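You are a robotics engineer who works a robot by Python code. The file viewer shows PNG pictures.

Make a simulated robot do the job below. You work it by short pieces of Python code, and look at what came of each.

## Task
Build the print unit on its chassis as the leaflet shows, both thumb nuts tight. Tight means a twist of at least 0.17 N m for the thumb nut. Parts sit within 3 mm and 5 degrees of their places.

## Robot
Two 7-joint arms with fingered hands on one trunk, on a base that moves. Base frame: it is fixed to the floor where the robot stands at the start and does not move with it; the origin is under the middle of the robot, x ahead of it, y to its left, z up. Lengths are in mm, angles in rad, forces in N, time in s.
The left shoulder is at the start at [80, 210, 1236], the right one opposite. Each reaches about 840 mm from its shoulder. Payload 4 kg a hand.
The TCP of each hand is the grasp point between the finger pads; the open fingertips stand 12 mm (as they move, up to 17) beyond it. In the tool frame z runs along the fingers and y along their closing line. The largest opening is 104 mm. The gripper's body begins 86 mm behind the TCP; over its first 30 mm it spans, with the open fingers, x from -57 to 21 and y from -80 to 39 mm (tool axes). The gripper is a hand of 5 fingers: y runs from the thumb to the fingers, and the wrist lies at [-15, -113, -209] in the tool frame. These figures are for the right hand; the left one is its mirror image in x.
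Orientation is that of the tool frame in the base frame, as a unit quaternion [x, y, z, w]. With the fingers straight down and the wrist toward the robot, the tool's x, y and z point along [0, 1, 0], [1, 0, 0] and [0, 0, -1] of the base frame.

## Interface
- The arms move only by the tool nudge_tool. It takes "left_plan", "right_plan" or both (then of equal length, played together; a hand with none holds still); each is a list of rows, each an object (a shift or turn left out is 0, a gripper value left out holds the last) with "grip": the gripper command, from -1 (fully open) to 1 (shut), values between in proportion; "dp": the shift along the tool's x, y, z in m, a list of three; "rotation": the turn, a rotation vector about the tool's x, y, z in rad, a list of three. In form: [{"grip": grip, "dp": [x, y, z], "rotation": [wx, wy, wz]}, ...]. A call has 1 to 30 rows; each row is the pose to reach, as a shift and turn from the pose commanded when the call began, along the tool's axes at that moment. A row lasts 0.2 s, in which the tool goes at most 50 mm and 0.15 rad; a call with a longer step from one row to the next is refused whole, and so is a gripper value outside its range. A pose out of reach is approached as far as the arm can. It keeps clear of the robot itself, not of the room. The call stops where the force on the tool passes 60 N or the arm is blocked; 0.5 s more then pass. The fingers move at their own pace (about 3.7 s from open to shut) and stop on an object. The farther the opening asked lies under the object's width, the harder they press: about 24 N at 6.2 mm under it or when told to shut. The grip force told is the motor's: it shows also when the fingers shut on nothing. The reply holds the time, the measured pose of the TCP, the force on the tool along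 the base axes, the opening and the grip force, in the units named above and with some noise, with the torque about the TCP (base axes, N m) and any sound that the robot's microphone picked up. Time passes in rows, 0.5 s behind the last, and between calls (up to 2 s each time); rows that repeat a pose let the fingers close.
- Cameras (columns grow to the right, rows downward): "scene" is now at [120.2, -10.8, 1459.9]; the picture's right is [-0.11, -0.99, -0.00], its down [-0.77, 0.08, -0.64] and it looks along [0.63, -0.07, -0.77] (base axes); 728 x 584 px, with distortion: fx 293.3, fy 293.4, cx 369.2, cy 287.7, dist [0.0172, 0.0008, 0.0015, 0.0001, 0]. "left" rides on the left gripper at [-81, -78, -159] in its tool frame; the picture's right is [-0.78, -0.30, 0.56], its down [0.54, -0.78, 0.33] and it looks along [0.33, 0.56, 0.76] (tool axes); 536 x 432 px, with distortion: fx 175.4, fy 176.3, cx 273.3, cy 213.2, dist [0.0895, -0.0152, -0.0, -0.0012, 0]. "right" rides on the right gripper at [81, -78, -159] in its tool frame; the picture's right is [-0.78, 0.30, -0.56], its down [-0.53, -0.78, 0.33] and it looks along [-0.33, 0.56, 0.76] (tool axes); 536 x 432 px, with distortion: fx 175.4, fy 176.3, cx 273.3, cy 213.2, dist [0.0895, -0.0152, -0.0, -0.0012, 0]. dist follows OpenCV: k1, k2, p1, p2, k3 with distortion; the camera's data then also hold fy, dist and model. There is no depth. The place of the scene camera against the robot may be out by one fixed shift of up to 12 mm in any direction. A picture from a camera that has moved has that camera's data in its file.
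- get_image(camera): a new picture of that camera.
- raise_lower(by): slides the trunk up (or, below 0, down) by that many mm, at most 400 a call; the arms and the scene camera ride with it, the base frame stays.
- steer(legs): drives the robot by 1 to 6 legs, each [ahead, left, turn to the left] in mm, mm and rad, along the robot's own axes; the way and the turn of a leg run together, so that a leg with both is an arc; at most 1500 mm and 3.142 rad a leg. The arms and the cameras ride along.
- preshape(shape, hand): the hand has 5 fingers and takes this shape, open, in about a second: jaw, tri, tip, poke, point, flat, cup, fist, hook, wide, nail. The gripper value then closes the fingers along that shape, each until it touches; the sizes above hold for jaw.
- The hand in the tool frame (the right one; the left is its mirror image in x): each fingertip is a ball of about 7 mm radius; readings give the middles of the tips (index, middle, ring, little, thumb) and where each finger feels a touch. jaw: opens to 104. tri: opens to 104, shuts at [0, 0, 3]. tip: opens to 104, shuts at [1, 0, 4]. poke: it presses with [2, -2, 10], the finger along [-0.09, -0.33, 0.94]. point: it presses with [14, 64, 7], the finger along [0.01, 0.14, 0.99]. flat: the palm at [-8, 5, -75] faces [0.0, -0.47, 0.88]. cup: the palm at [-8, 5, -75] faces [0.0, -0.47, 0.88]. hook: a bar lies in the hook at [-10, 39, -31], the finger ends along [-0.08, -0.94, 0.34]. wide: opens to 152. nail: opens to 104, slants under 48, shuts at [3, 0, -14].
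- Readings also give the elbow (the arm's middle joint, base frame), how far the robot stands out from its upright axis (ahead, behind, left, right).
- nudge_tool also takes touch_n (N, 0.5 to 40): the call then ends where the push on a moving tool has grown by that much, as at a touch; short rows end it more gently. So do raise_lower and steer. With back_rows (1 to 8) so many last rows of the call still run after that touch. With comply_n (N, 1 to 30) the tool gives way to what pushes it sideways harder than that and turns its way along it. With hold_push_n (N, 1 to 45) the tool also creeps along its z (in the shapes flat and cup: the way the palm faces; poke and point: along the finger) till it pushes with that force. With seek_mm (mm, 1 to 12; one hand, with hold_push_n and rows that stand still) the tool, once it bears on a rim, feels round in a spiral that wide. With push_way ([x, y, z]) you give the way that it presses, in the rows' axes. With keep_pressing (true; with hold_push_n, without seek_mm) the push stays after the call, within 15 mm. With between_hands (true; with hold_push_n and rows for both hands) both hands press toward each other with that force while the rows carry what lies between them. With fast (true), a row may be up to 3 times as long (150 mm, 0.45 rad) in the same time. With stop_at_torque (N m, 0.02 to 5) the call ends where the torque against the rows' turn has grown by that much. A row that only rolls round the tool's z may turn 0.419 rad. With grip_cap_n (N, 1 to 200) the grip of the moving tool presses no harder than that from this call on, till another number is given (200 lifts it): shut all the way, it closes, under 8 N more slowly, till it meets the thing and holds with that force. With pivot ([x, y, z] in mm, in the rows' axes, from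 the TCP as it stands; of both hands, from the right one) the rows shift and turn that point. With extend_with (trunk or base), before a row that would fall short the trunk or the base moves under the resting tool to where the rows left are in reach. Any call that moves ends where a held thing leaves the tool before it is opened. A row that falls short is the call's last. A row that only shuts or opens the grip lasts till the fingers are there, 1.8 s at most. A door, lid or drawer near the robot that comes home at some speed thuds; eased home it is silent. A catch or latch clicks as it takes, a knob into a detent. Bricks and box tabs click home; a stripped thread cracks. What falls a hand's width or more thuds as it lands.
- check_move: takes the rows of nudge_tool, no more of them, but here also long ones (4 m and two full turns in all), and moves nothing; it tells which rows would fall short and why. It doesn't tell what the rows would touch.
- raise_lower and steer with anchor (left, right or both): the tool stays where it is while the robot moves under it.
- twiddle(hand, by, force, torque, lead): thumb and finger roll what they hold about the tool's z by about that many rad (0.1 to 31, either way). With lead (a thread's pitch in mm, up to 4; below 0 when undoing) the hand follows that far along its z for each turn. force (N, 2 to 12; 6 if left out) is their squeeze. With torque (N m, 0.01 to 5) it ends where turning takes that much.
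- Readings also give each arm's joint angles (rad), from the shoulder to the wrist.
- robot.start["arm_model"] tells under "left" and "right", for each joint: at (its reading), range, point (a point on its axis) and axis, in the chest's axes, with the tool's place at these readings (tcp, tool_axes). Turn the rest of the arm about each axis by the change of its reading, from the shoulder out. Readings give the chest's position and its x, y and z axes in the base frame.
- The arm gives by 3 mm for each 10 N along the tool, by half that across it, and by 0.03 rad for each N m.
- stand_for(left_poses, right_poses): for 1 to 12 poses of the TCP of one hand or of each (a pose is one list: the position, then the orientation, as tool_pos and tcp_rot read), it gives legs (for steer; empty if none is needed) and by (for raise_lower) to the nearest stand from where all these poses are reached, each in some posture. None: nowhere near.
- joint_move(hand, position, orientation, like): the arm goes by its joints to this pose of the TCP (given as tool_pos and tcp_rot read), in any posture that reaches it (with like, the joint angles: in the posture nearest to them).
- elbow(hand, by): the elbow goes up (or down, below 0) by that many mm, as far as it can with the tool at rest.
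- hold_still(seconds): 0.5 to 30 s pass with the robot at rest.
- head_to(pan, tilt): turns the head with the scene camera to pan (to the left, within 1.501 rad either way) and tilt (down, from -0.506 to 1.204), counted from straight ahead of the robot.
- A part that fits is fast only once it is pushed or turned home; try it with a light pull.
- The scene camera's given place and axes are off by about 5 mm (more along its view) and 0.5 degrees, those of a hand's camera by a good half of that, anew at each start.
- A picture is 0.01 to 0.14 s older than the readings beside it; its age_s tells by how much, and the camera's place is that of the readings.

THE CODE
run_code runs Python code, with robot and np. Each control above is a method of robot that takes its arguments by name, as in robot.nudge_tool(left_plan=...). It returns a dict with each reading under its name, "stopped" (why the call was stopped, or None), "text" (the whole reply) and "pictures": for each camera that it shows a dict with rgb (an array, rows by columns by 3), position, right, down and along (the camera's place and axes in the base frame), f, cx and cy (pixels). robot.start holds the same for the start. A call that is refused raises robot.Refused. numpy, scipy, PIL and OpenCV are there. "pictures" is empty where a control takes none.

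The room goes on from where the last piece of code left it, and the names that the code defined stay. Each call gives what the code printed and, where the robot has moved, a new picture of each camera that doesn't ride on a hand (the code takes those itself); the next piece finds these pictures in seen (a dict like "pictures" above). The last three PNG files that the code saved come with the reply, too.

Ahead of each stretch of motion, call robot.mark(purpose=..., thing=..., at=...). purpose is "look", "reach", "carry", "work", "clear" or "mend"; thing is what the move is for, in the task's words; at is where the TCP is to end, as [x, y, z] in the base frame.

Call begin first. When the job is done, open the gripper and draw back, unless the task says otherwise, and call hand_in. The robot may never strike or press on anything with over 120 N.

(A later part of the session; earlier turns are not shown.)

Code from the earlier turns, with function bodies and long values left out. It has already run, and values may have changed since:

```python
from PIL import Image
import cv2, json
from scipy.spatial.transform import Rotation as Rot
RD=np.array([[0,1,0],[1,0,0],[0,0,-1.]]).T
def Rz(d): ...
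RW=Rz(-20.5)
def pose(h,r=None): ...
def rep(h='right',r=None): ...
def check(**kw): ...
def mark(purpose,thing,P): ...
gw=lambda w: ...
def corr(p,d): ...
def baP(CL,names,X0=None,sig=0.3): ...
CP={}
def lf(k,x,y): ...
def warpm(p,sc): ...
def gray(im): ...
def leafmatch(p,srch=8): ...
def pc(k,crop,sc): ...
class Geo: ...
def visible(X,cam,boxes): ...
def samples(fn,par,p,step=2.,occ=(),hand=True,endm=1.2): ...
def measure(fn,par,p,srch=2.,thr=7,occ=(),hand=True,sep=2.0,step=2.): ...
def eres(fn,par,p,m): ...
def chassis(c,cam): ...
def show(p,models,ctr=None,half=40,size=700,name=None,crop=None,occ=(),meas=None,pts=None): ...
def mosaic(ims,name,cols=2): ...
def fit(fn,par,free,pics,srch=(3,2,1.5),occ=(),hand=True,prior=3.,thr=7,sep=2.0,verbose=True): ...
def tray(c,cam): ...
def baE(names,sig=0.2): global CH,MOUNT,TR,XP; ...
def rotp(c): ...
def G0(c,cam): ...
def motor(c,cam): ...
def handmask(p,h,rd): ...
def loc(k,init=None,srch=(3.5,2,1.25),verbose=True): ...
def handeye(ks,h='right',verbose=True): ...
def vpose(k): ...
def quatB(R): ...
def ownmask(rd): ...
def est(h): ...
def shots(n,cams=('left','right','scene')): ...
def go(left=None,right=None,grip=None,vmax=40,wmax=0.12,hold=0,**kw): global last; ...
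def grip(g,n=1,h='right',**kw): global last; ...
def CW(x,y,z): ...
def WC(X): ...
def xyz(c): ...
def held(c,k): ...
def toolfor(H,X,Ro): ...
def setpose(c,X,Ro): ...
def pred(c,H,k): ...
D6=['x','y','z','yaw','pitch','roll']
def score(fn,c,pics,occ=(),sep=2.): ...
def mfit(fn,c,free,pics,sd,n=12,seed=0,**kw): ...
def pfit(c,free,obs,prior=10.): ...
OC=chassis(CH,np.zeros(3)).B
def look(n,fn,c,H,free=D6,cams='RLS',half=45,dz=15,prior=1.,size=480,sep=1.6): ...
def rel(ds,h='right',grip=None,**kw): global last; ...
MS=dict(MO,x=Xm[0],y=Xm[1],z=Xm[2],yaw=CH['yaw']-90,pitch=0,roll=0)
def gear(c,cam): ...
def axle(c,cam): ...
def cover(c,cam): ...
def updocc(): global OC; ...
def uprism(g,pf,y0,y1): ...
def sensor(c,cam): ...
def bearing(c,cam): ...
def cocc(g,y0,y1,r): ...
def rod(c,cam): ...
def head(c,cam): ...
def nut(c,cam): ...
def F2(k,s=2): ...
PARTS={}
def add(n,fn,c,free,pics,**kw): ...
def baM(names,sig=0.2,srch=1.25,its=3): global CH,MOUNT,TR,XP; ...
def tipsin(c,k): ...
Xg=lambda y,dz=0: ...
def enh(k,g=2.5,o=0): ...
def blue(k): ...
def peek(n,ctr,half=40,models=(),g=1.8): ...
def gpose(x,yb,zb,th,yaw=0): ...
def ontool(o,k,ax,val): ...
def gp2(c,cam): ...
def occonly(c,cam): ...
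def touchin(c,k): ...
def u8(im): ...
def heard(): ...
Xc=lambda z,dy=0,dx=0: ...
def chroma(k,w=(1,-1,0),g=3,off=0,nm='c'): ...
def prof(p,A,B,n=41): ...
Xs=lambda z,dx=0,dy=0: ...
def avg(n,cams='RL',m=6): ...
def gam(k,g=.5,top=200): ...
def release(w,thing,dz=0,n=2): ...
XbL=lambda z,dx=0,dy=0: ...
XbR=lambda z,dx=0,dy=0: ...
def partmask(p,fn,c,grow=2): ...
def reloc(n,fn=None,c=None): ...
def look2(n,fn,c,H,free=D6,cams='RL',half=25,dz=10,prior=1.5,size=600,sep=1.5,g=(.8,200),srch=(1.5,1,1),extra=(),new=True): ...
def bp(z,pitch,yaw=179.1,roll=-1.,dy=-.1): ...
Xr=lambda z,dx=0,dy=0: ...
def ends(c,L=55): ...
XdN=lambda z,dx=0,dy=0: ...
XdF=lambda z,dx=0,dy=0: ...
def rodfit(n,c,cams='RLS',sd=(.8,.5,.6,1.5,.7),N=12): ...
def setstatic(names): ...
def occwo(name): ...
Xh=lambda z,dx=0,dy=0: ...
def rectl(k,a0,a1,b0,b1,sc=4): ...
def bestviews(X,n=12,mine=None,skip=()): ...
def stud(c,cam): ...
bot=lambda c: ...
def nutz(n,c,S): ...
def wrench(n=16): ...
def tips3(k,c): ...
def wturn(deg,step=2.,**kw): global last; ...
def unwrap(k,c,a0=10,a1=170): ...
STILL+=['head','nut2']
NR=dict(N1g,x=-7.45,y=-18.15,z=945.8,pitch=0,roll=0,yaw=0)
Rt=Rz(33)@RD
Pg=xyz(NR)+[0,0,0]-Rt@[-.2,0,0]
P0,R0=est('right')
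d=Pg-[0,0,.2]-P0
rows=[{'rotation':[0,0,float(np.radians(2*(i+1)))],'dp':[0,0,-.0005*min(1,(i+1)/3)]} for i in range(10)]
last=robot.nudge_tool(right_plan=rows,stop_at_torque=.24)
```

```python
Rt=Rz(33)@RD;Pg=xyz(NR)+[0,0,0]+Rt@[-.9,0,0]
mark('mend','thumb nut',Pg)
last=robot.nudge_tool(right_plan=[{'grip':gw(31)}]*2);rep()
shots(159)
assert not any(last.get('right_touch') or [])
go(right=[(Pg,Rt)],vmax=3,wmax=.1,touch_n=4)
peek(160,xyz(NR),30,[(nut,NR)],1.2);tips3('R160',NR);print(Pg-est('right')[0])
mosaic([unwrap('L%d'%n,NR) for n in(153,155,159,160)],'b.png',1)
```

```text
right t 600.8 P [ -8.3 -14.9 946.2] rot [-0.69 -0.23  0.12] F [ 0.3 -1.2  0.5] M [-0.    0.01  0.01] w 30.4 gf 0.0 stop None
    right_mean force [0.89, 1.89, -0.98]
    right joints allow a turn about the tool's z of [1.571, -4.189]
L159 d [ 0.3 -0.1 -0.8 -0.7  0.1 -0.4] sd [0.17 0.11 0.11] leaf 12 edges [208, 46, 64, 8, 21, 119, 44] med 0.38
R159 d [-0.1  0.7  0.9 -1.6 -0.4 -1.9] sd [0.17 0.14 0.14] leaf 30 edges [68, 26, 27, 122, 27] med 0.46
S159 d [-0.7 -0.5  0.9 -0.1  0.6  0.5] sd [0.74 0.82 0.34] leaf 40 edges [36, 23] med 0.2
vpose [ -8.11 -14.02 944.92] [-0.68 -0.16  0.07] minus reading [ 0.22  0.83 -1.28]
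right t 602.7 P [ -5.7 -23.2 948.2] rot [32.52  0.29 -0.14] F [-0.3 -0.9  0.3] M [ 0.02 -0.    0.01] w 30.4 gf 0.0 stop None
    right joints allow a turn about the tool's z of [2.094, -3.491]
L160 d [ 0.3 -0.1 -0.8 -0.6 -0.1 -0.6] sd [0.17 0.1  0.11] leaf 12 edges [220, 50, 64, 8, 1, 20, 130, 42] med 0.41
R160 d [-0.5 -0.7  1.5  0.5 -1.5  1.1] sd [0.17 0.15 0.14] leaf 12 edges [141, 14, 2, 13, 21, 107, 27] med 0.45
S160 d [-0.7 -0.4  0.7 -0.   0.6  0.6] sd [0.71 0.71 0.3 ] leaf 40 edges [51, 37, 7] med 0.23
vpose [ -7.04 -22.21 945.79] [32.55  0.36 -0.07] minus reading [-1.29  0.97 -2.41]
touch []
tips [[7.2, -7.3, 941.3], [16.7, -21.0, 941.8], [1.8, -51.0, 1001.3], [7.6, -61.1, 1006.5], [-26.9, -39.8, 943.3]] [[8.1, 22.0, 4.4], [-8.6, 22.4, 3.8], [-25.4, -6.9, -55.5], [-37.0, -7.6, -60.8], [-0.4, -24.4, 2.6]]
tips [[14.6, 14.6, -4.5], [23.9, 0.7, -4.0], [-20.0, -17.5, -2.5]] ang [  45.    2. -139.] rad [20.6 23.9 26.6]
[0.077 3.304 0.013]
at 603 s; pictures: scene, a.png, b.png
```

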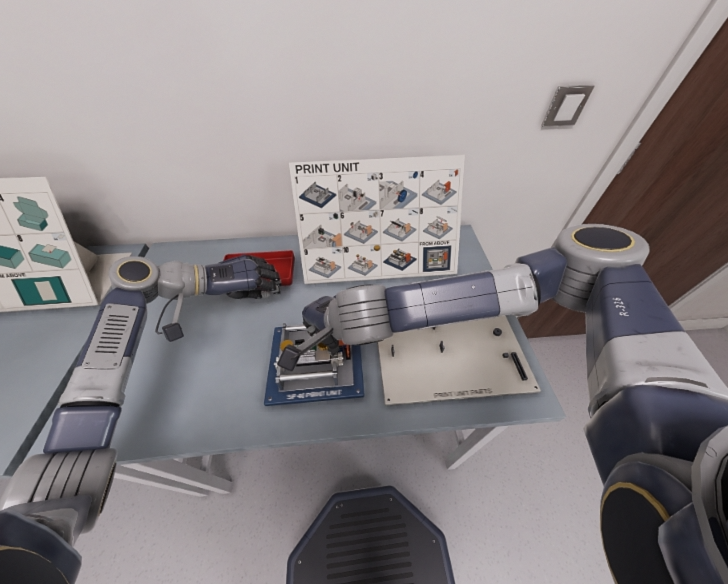

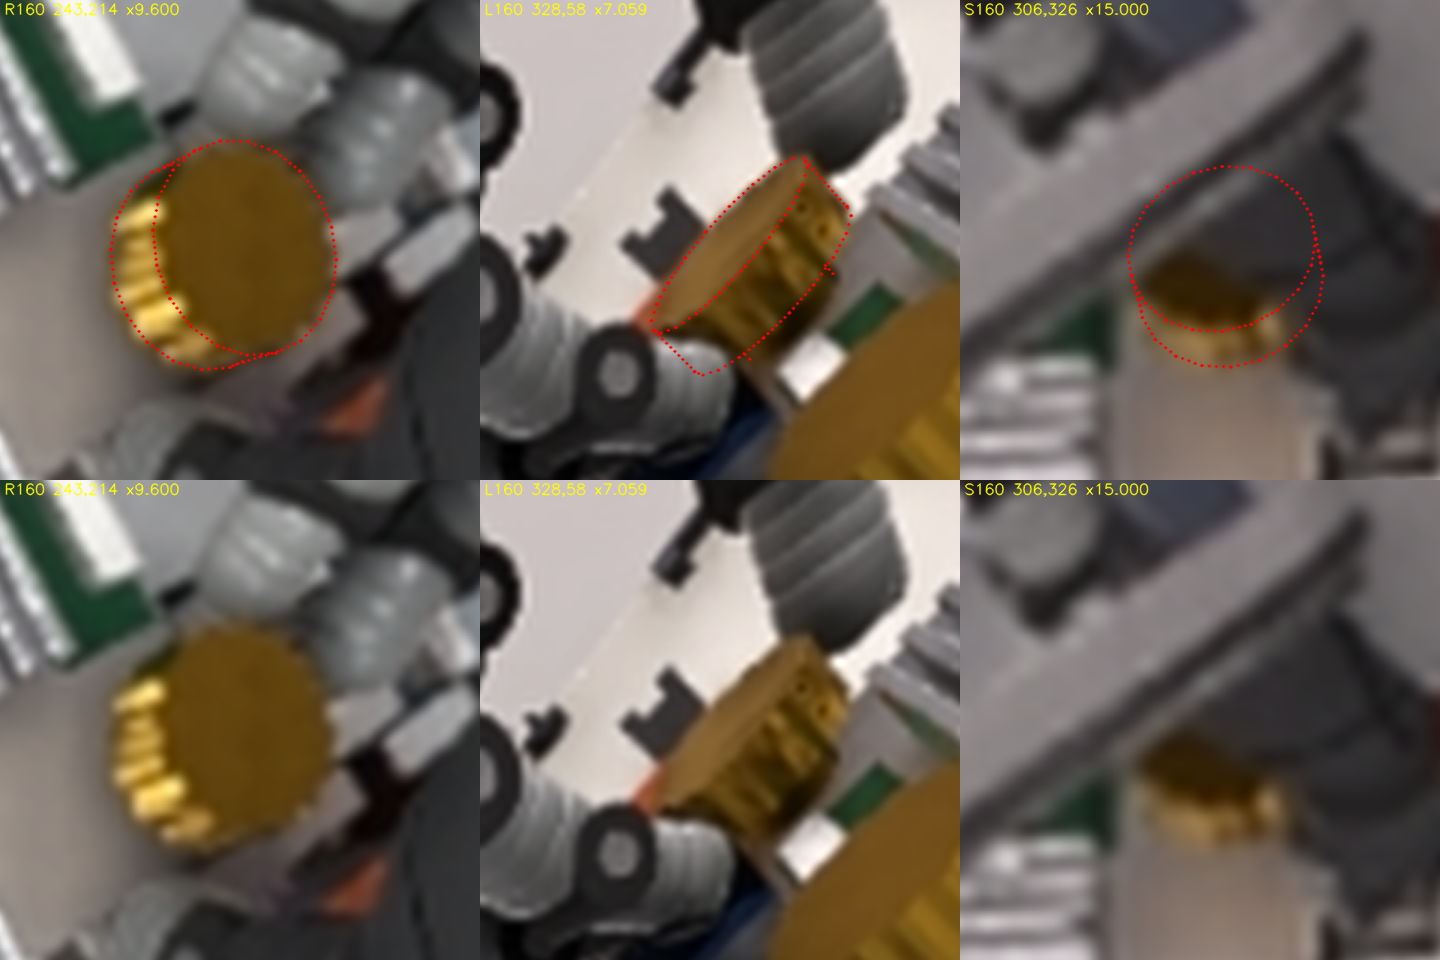

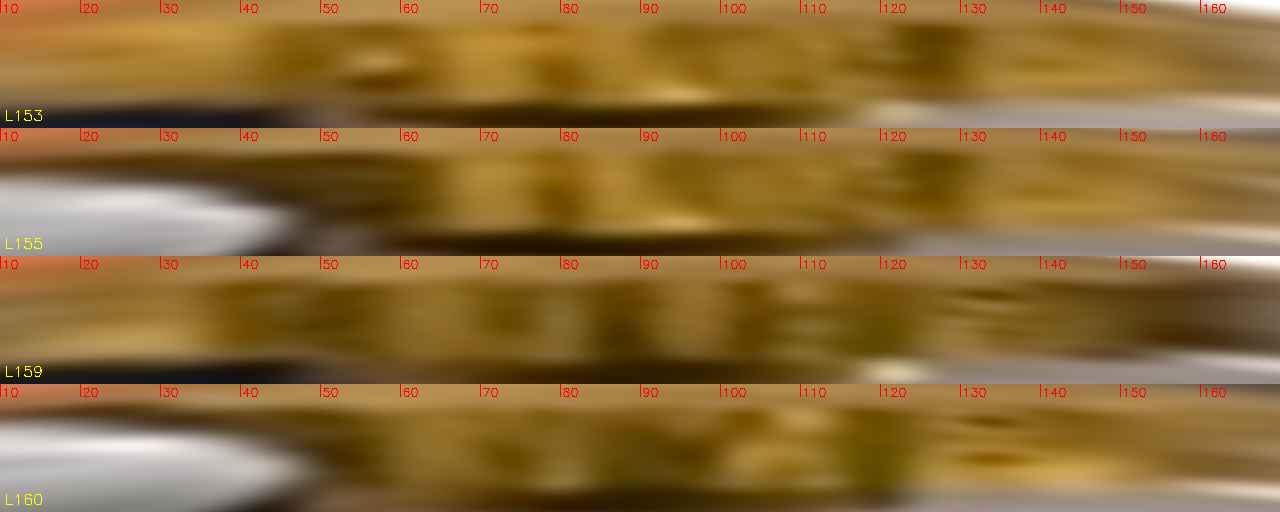

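```python
P0,R0=est('right');d=Pg-P0-[0,.3,0]
rel([d*.5,d,d])
shots(161);P0,R0=est('right');d=Pg-P0;print(d,R0.T@(P0-xyz(NR)))
assert np.abs(d).max()<1.3
mark('work','thumb nut',Pg)
grip(1,3,grip_cap_n=30)
peek(162,xyz(NR),30,[(nut,NR)],1.2);tips3('R162',NR)
```

```text
right t 603.4 P [ -7.7 -19.1 946.6] rot [32.43  0.18 -0.18] F [-0.3  0.4  0.8] M [ 0.01 -0.01 -0.02] w 30.4 gf 0.0 stop None
    right joints allow a turn about the tool's z of [2.094, -3.491]
L161 d [ 0.1 -0.  -0.8 -0.6  0.2 -0.6] sd [0.17 0.1  0.11] leaf 12 edges [216, 49, 65, 8, 22, 125, 41] med 0.39
R161 d [ 0.5  0.1  1.7 -0.9 -0.7 -0.1] sd [0.17 0.16 0.14] leaf 12 edges [141, 15, 13, 21, 100, 29] med 0.45
S161 d [-0.4 -0.3  0.8  0.1  0.4  0.4] sd [0.66 0.7  0.3 ] leaf 40 edges [52, 36, 5] med 0.23
vpose [ -6.87 -19.81 945.9 ] [32.5   0.34 -0.17] minus reading [ 0.83 -0.71 -0.7 ]
[-0.089  0.908 -0.096] [-1.714 -0.406 -0.095]
right t 605.3 P [ -6.7 -21.5 946.2] rot [32.27  0.33 -0.25] F [-1.8 -4.2  0.7] M [-0.04  0.01 -0.04] w 14.6 gf 24.4 stop None
    right_mean force [-1.33, -1.24, -0.04]
    right_touch [[6.9, 11.6, 2.9], [-4.8, 10.2, 2.6], None, None, [1.2, -11.0, 3.1]]
    right joints allow a turn about the tool's z of [2.094, -3.491]
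[11.1, 15.3, 2.8] [0.7, -15.2, 3.8]
L162 d [-0.2 -0.1 -0.2 -2.4  0.8  0.3] sd [0.17 0.1  0.11] leaf 12 edges [225, 48, 65, 8, 16, 124, 41] med 0.41
R162 d [-0.5 -0.1  0.6  0.3 -1.4  0.8] sd [0.17 0.15 0.14] leaf 12 edges [143, 15, 13, 22, 102, 28] med 0.47
S162 d [-0.6 -0.3  0.8  0.1  0.5  0.4] sd [0.67 0.7  0.3 ] leaf 40 edges [54, 37, 5] med 0.24
vpose [ -7.11 -20.85 945.44] [32.37  0.37 -0.24] minus reading [-0.41  0.65 -0.76]
touch [[-0.9, -12.6, 942.5], [4.4, -23.2, 942.8], None, None, [-16.7, -29.7, 942.4]]
tips [[-0.0, -7.1, 942.5], [7.8, -24.5, 942.2], [2.5, -48.6, 1009.5], [7.9, -58.4, 1014.2], [-19.9, -32.5, 941.8]] [[11.1, 15.3, 2.8], [-7.8, 12.4, 3.1], [-25.1, -5.7, -64.0], [-36.2, -6.6, -68.7], [0.7, -15.2, 3.8]]
tips [[7.3, 14.9, -3.3], [15.0, -2.7, -3.6], [-12.9, -10.3, -4.0]] ang [  64.  -10. -141.] rad [16.6 15.2 16.5]
at 605 s; pictures: scene, a.png
```

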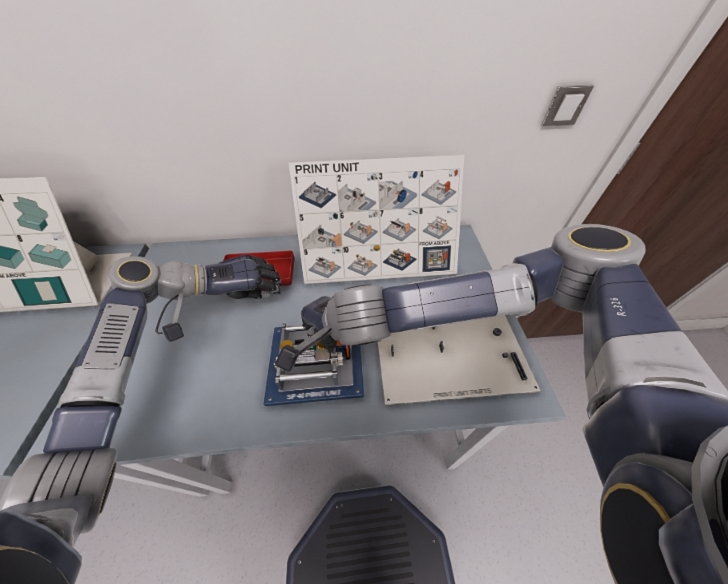

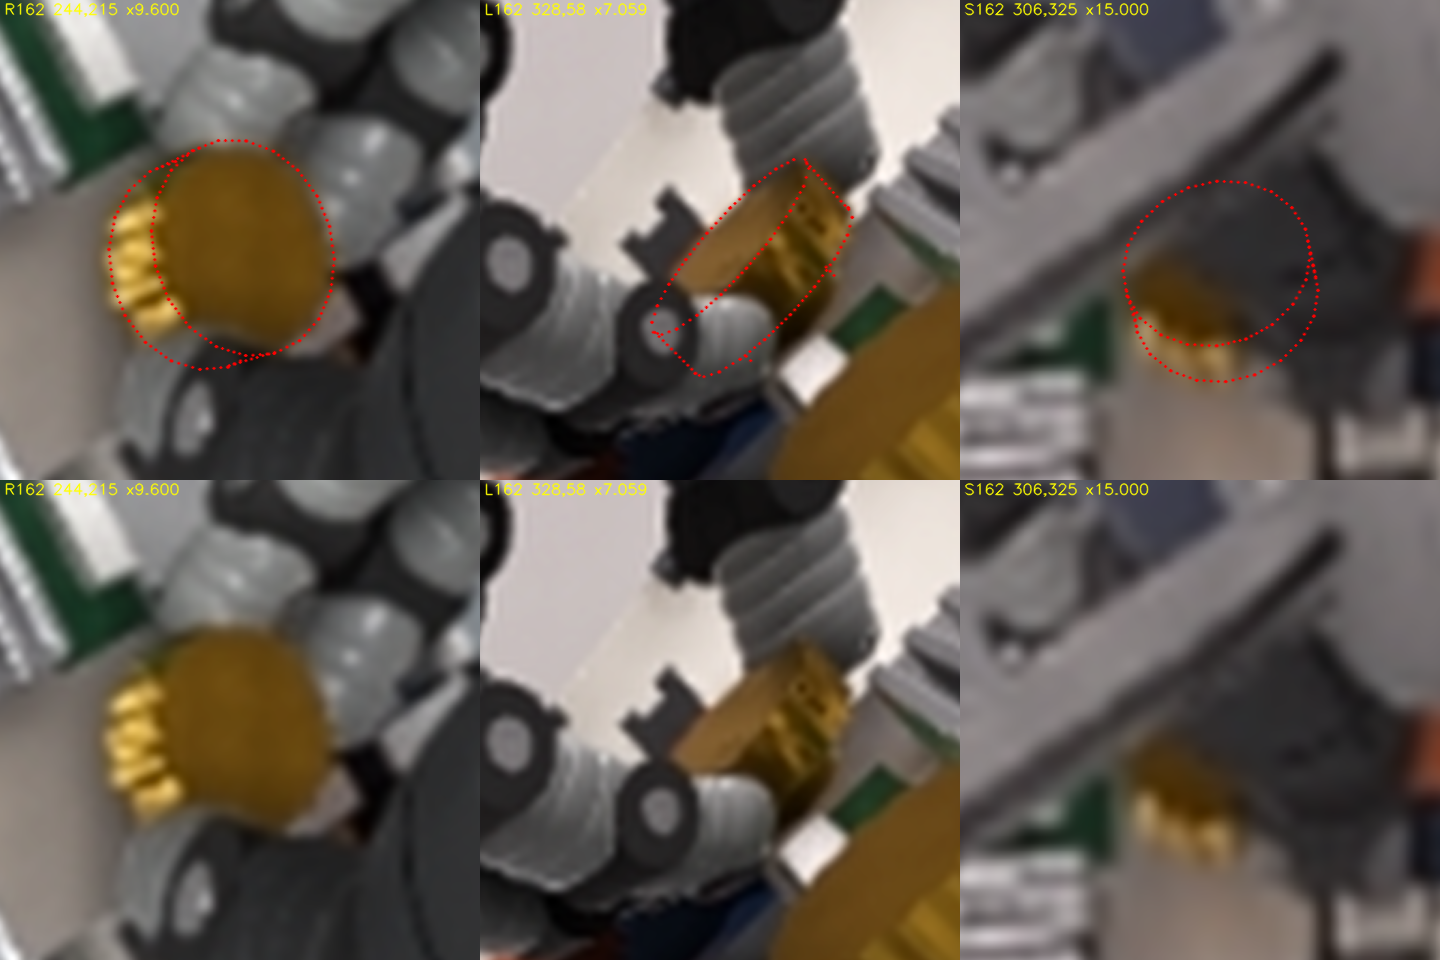

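```python
def tq(c):
    P,R=pose('right');F=np.array(last['right_wrist_force'])@RW;M=np.array(last['right_moment'])@RW;r=(P+[-.3,.7,0]-xyz(c))/1000
    t=(np.array(last['right_fingertips'])[[0,1,4]]+R.T@(r*1000));a=np.degrees(np.arctan2(t[:,0],np.abs(t[:,1])))
    T=M[2]+np.cross(r,F)[2];print('  T %.3f'%T,'Ftool',(R.T@F).round(1),'off',(R.T@r*1000).round(1),'angles',a.round(),'z',t[:,2].round(1));return T,a,R.T@F
import io,contextlib
def qturn(deg,step=2.,dx=0):
    global last
    n=int(np.ceil(abs(deg)/step));rows=[{'rotation':[0,0,float(np.radians(deg*(i+1)/n))],'dp':[dx*(i+1)/n/1000,0,0]} for i in range(n)]
    last=robot.nudge_tool(right_plan=rows,stop_at_torque=.25);print('yaw %.1f'%Rot.from_matrix(pose('right')[1]@RD.T).as_euler('zyx',degrees=True)[0],last['stopped'],last.get('right_touch'))
for deg in(12,5,4,4):
    qturn(deg);T,a,F=tq(NR)
    if T>.215 or a[2]>3 or a[2]<-32 or np.abs(F).max()>9 or last['stopped']: break
peek(163,xyz(NR),30,[(nut,NR)],1.2);tips3('R163',NR)
mosaic([unwrap('L%d'%n,NR) for n in(161,162,163)],'b.png',1)
```

```text
yaw 21.0 None [[8.3, 9.8, 3.8], [-5.9, 9.4, 2.5], None, None, [-0.8, -12.0, 3.8]]
  T 0.054 Ftool [-2.7 -4.3  0. ] off [-1.7 -0.4 -1.2] angles [ 33. -39. -14.] z [1.8 2.8 2. ]
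yaw 16.0 None [[6.9, 11.5, 2.9], [-7.1, 8.8, 2.8], None, None, [-1.5, -11.1, 2.1]]
  T 0.213 Ftool [-0.8 -3.9  0.2] off [-2.  -0.8 -1.1] angles [ 28. -46. -16.] z [1.6 1.5 0.6]
yaw 12.3 None [[7.3, 10.3, 2.4], [-6.5, 7.7, 2.7], None, None, [-0.8, -11.4, 2.5]]
  T 0.207 Ftool [-2.3 -4.8 -0.5] off [-3.  -0.6  0.9] angles [ 27. -48. -21.] z [3.7 3.5 2.2]
yaw 8.2 None [[7.4, 10.7, 2.7], [-6.4, 9.2, 2.5], None, None, [-0.8, -11.6, 1.3]]
  T 0.292 Ftool [-4.6 -3.5 -1.2] off [-3.  -0.5  0.9] angles [ 23. -48. -21.] z [3.9 3.5 2.2]
L163 d [-0.3  0.1 -0.  -2.6  1.2  0.2] sd [0.17 0.1  0.11] leaf 12 edges [226, 48, 64, 8, 19, 120, 40] med 0.39
R163 d [ -0.6   0.2   0.6   0.6  -5.7 -10.6] sd [0.27 0.16 0.14] leaf 12 edges [126, 16, 19, 110, 27] med 0.43
S163 d [-0.4 -0.3  1.   0.2  0.2  0.3] sd [0.65 0.67 0.29] leaf 40 edges [52, 35, 4, 3] med 0.23
vpose [ -7.92 -20.5  945.81] [ 8.7   0.38 -0.5 ] minus reading [-0.73  1.4   0.91]
touch [[1.7, -15.4, 943.0], [2.5, -29.2, 943.3], None, None, [-18.9, -27.1, 944.6]]
tips [[4.6, -13.7, 942.6], [5.3, -31.6, 943.2], [-7.3, -49.3, 1012.0], [-6.0, -61.1, 1017.1], [-22.0, -29.8, 944.7]] [[8.6, 13.8, 3.0], [-9.2, 11.6, 2.6], [-25.1, -4.3, -66.0], [-37.0, -5.0, -71.0], [-3.0, -15.1, 1.3]]
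tips [[11.9, 8.2, -3.2], [12.4, -9.7, -2.6], [-14.9, -7.6, -1.1]] ang [  35.  -38. -153.] rad [14.4 15.7 16.8]
at 609 s; pictures: scene, a.png, b.png
```

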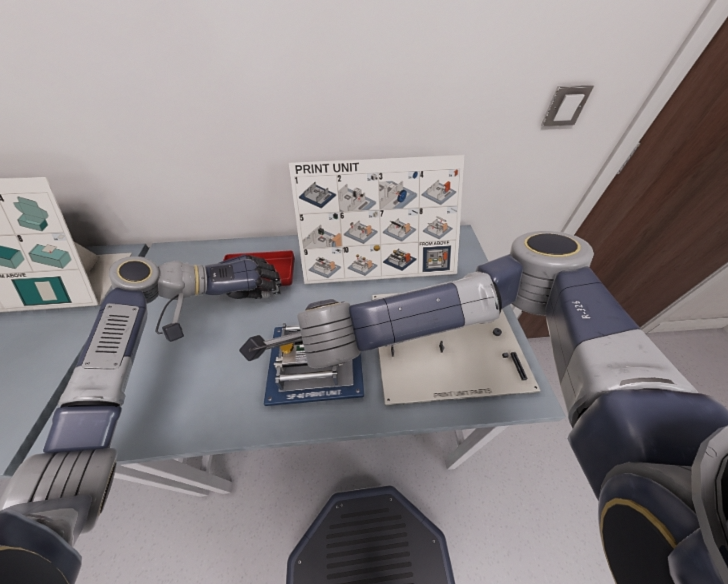

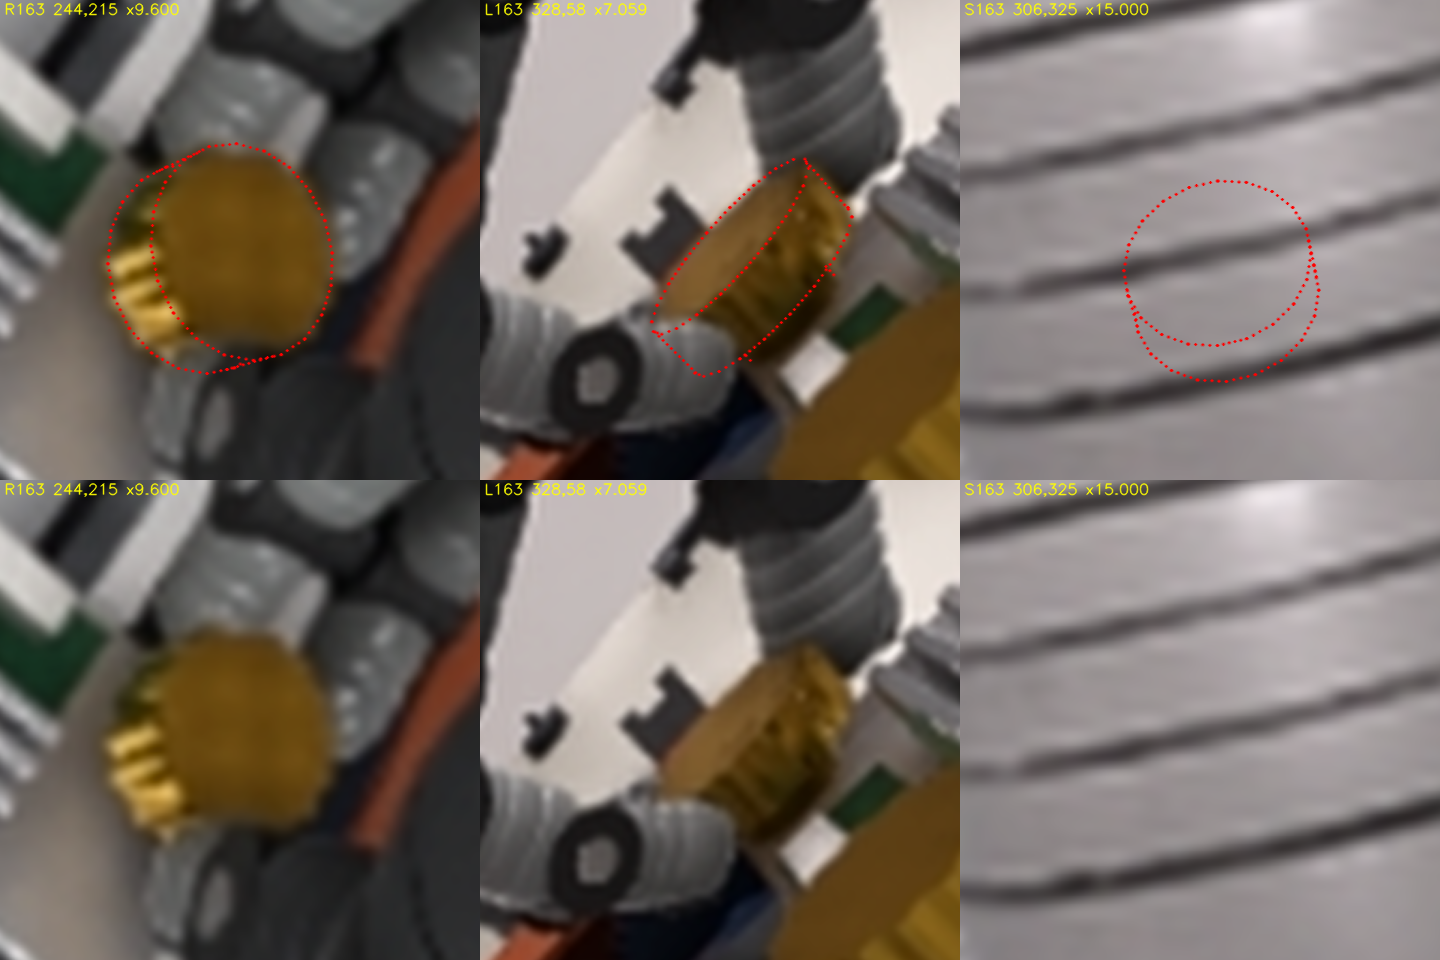

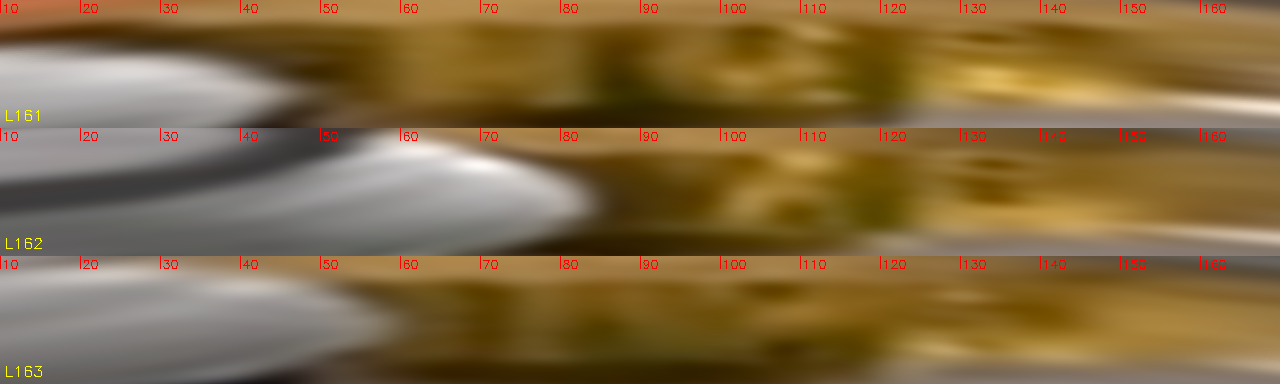

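```python
heard()
release(36,'thumb nut')
assert not any(last.get('right_touch') or [])
P0,R0=est('right')
mark('clear','thumb nut',P0+[0,0,60])
go(right=[(P0+[0,0,25],R0),(P0+[-5,-10,70],R0)],vmax=16)
PARTS['nut1']=(nut,NR,['x','y','z']);STILL+=['nut1'];setstatic(STILL)
shots(164)
ms=[PARTS[m][:2] for m in('sens','rod1','rod2','cover','b1','b2','roller','head','nut1','nut2')]+[(motor,MS)]
mosaic([show(gam(k,.7,220),m,[0,10,905],85,750,occ=OC) for m in(ms,[]) for k in('R164','L164')],'a.png',2)
```

```text
sound: []
right t 611.3 P [ -7.9 -21.  946.8] rot [ 8.16 -0.02 -0.41] F [0.7 0.4 0.8] M [0.02 0.02 0.01] w 37.2 gf 0.0 stop None
    right_mean force [-0.81, -1.46, 0.49]
    right joints allow a turn about the tool's z of [1.745, -4.014]
[8.8, 25.2, 3.9] [-0.1, -25.7, 2.6]
right t 612.9 P [ -12.5  -28.5 1017.9] rot [ 7.59  0.   -0.  ] F [-0.  -1.3  0.1] M [-0.03 -0.01 -0.04] w 37.2 gf 0.1 stop None
    right joints allow a turn about the tool's z of [1.745, -4.014]
L164 d [ 0.   0.6 -0.7  1.1  1.2 -0. ] sd [0.16 0.1  0.1 ] leaf 12 edges [216, 64, 66, 8, 11, 30, 125, 34, 34] med 0.42
R164 d [ 0.  -0.2  0.6 -0.9 -0.1 -0.7] sd [0.24 0.18 0.14] leaf 22 edges [177, 28, 28, 8, 92, 23, 23] med 0.35
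S164 d [-0.4  0.5  0.9  1.1  0.2  0.1] sd [0.64 0.69 0.29] leaf 34 edges [77, 41, 1, 27, 23] med 0.29
vpose [ -12.33  -27.33 1016.  ] [ 7.67  0.07 -0.07] minus reading [ 0.18  1.15 -1.9 ]
at 613 s; pictures: scene, a.png
```

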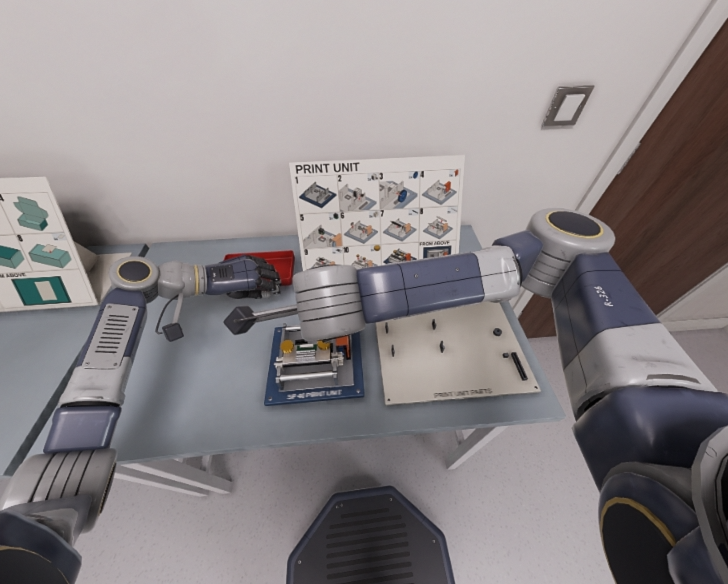

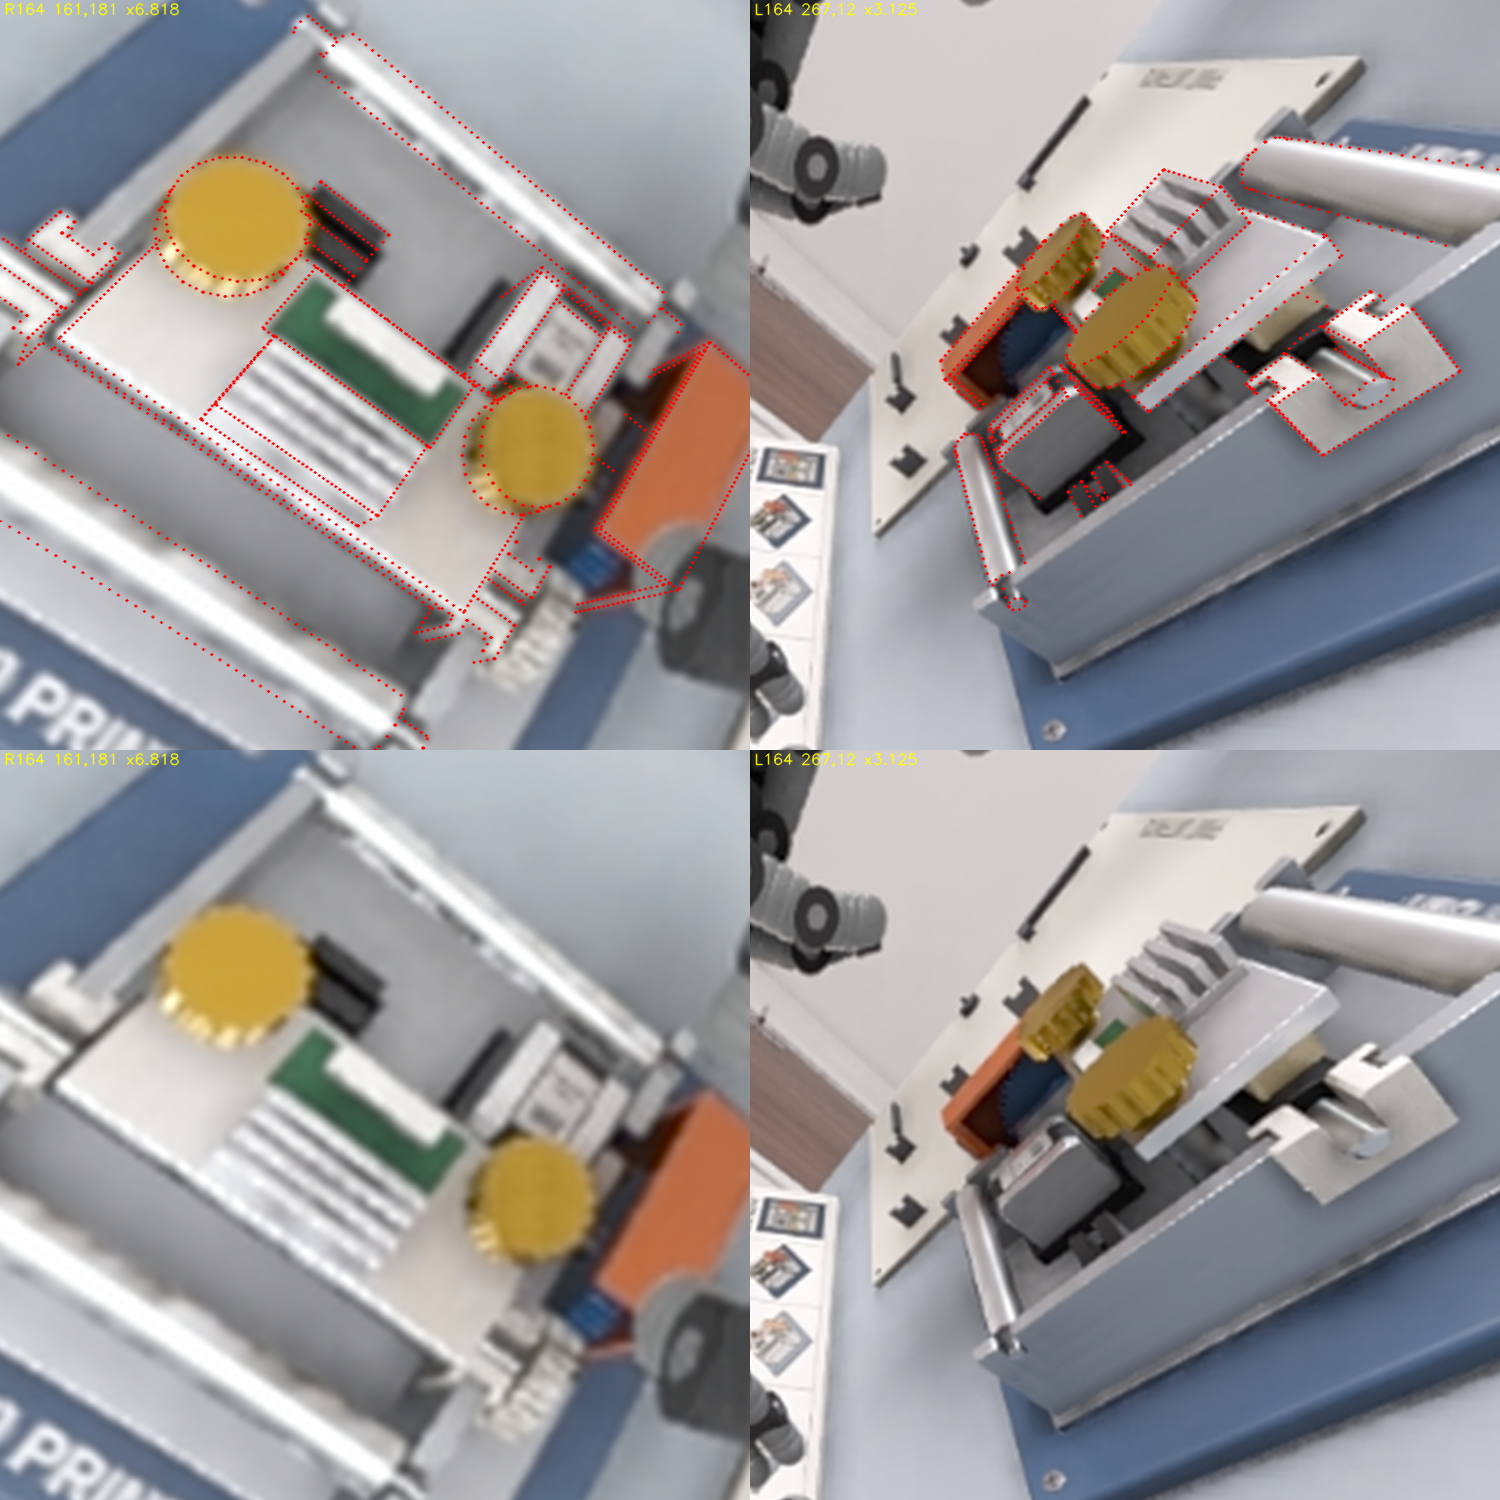

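```python
G=PARTS['gear'][1];print({k:round(float(v),1) for k,v in G.items()},WC(xyz(G)))
ks=['R164','L164','R152','R136']
mosaic([show(gam(k,.5,200),m,xyz(G)+[-5,0,10],38,375,occ=OC) for m in([(PARTS['gear'][0],G)],[]) for k in ks],'a.png',4)
for nm,fr in(('rod1',['x','y','z','yaw']),('rod2',['x','y','z','yaw']),('b1',['x','y','z']),('b2',['x','y','z']),('head',D6),('nut1',['x','y','z']),('nut2',['x','y','z']),('cover',['x','y','z','yaw'])):
    fn,c=PARTS[nm][:2];c2=fit(fn,c,fr,[gam('R164',.8,230),gam('L164',.8,230),'S164','S145'] if 'nut1' not in nm else [gam('R164',.8,230),gam('L164',.8,230)],srch=(1.5,1,1),sep=1.5,occ=occwo(nm),prior=1.5,verbose=False)
    print(nm,WC(xyz(c2)).round(1),'moved',{k:round(float(c2[k]-c.get(k,0)),1) for k in fr})
```

```text
{'x': 7.1, 'y': -47.4, 'z': 907.5, 'yaw': -0.6, 't': 7.4, 'r': 22.6, 'hh': 14.5, 'hr': 8.0, 'br': 2.6, 'pitch': -11.9, 'roll': 90.5} [  7.777 -51.13  907.472]
rod1 [ 56.8  13.7 907.2] moved {'x': -0.0, 'y': 0.4, 'z': -0.2, 'yaw': 0.0}
rod2 [-56.8  14.2 906.7] moved {'x': 0.2, 'y': 0.4, 'z': 0.3, 'yaw': 0.1}
b1 [-25.8 -40.7 895.3] moved {'x': 0.1, 'y': 0.2, 'z': 0.1}
b2 [-26.   69.4 895.4] moved {'x': 0.0, 'y': -0.2, 'z': -0.1}
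head [ -7.8  13.4 929.8] moved {'x': -0.2, 'y': -0.2, 'z': -0.2, 'yaw': -0.4, 'pitch': -0.1, 'roll': 0.3}
nut1 [ -7.2 -22.4 945.7] moved {'x': -0.0, 'y': -0.3, 'z': -0.1}
nut2 [ -6.9  49.9 945.6] moved {'x': 0.2, 'y': -0.2, 'z': -0.2}
cover [ 17.7 -67.5 872.9] moved {'x': 0.4, 'y': 0.5, 'z': -0.1, 'yaw': 0.8}
at 613 s; pictures: a.png
```

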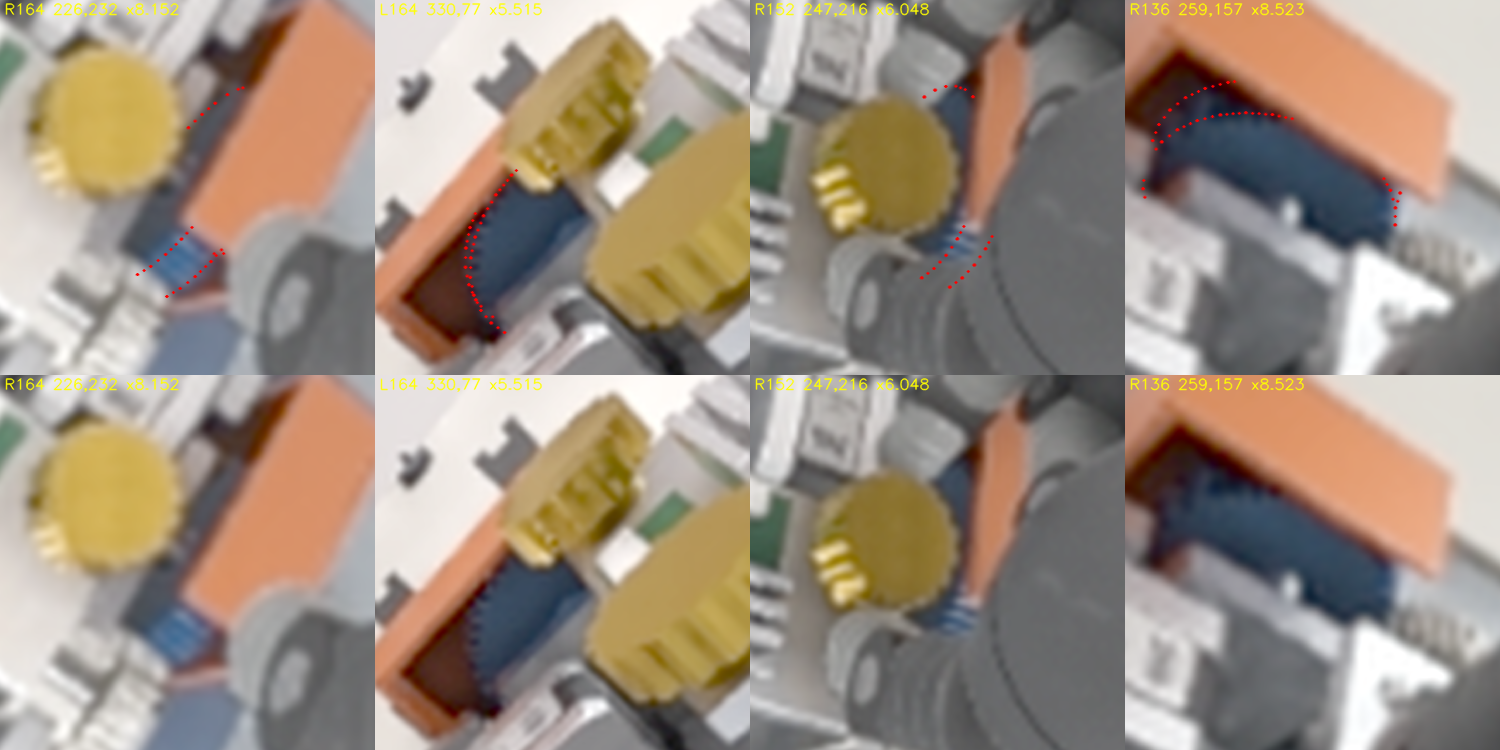

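```python
Pl,Rl=pose('left');Pr,Rr=est('right')
wl=[(Pl+[-20,25,45],Rl),([30,230,1050],Rl)];wr=[([-90,-170,1060],Rr)]
check(left=wl);check(right=wr)
mark('clear','print unit',wr[-1][0])
go(left=wl,right=wr,grip=-1,vmax=12)
shots(165)
Image.fromarray(cv2.resize(CP['S165']['rgb'][130:440,170:580],None,fx=3.5,fy=3.5,interpolation=cv2.INTER_LANCZOS4)).save('b.png')
ms=[PARTS[m][:2] for m in('sens','rod1','rod2','cover','b1','b2','roller','head','nut1','nut2','gear')]+[(motor,MS)]
mosaic([show(gam(k,.7,220),m,[0,5,905],90,500,occ=OC) for m in(ms,[]) for k in('R165','S165','L165')],'a.png',3)
```

```text
every row is in reach
left fingertips at the last pose, as now bent (base frame): [[781.0, 313.0, 1049.0], [797.0, 310.0, 1054.0], [812.0, 310.0, 1062.0], [824.0, 311.0, 1078.0], [793.0, 334.0, 1041.0]]
every row is in reach
right fingertips at the last pose, as now bent (base frame): [[563.0, -6.0, 1055.0], [559.0, -24.0, 1056.0], [525.0, -32.0, 1115.0], [521.0, -43.0, 1122.0], [511.0, -4.0, 1057.0]]
left t 617.1 P [  29.1  230.3 1049.7] rot [-85.65 -19.99 -24.32] F [ 0.  -0.6 -0.7] M [ 0.   -0.03  0.01] w 103.5 gf 0.1 stop None
    left joints allow a turn about the tool's z of [1.92, -2.618]
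right t 617.1 P [ -90.3 -172.9 1060.2] rot [ 7.59  0.   -0.  ] F [ 0.1 -0.6 -0.2] M [ 0.03 -0.01 -0.03] w 100.0 gf 0.1 stop None
    right joints allow a turn about the tool's z of [1.396, -4.363]
L165 d [ 0.3  0.4 -1.6 -0.7  0.7  1.3] sd [0.45 0.42 0.62] leaf 4 edges [97, 67, 8, 7, 4, 20, 46, 25, 23] med 0.37
R165 d [-0.7  0.8  0.2 -1.5  1.  -0.3] sd [0.35 0.25 0.16] leaf 32 edges [167, 48, 21, 26, 68, 27, 24] med 0.31
S165 d [-0.5  0.2  0.7  0.7  0.4  0.2] sd [0.62 0.73 0.33] leaf 40 edges [112, 24, 21, 18, 53, 23, 20] med 0.33
vpose [ -90.24 -171.73 1060.14] [ 7.67  0.15 -0.05] minus reading [ 0.04  1.13 -0.06]
at 617 s; pictures: scene, b.png, a.png
```

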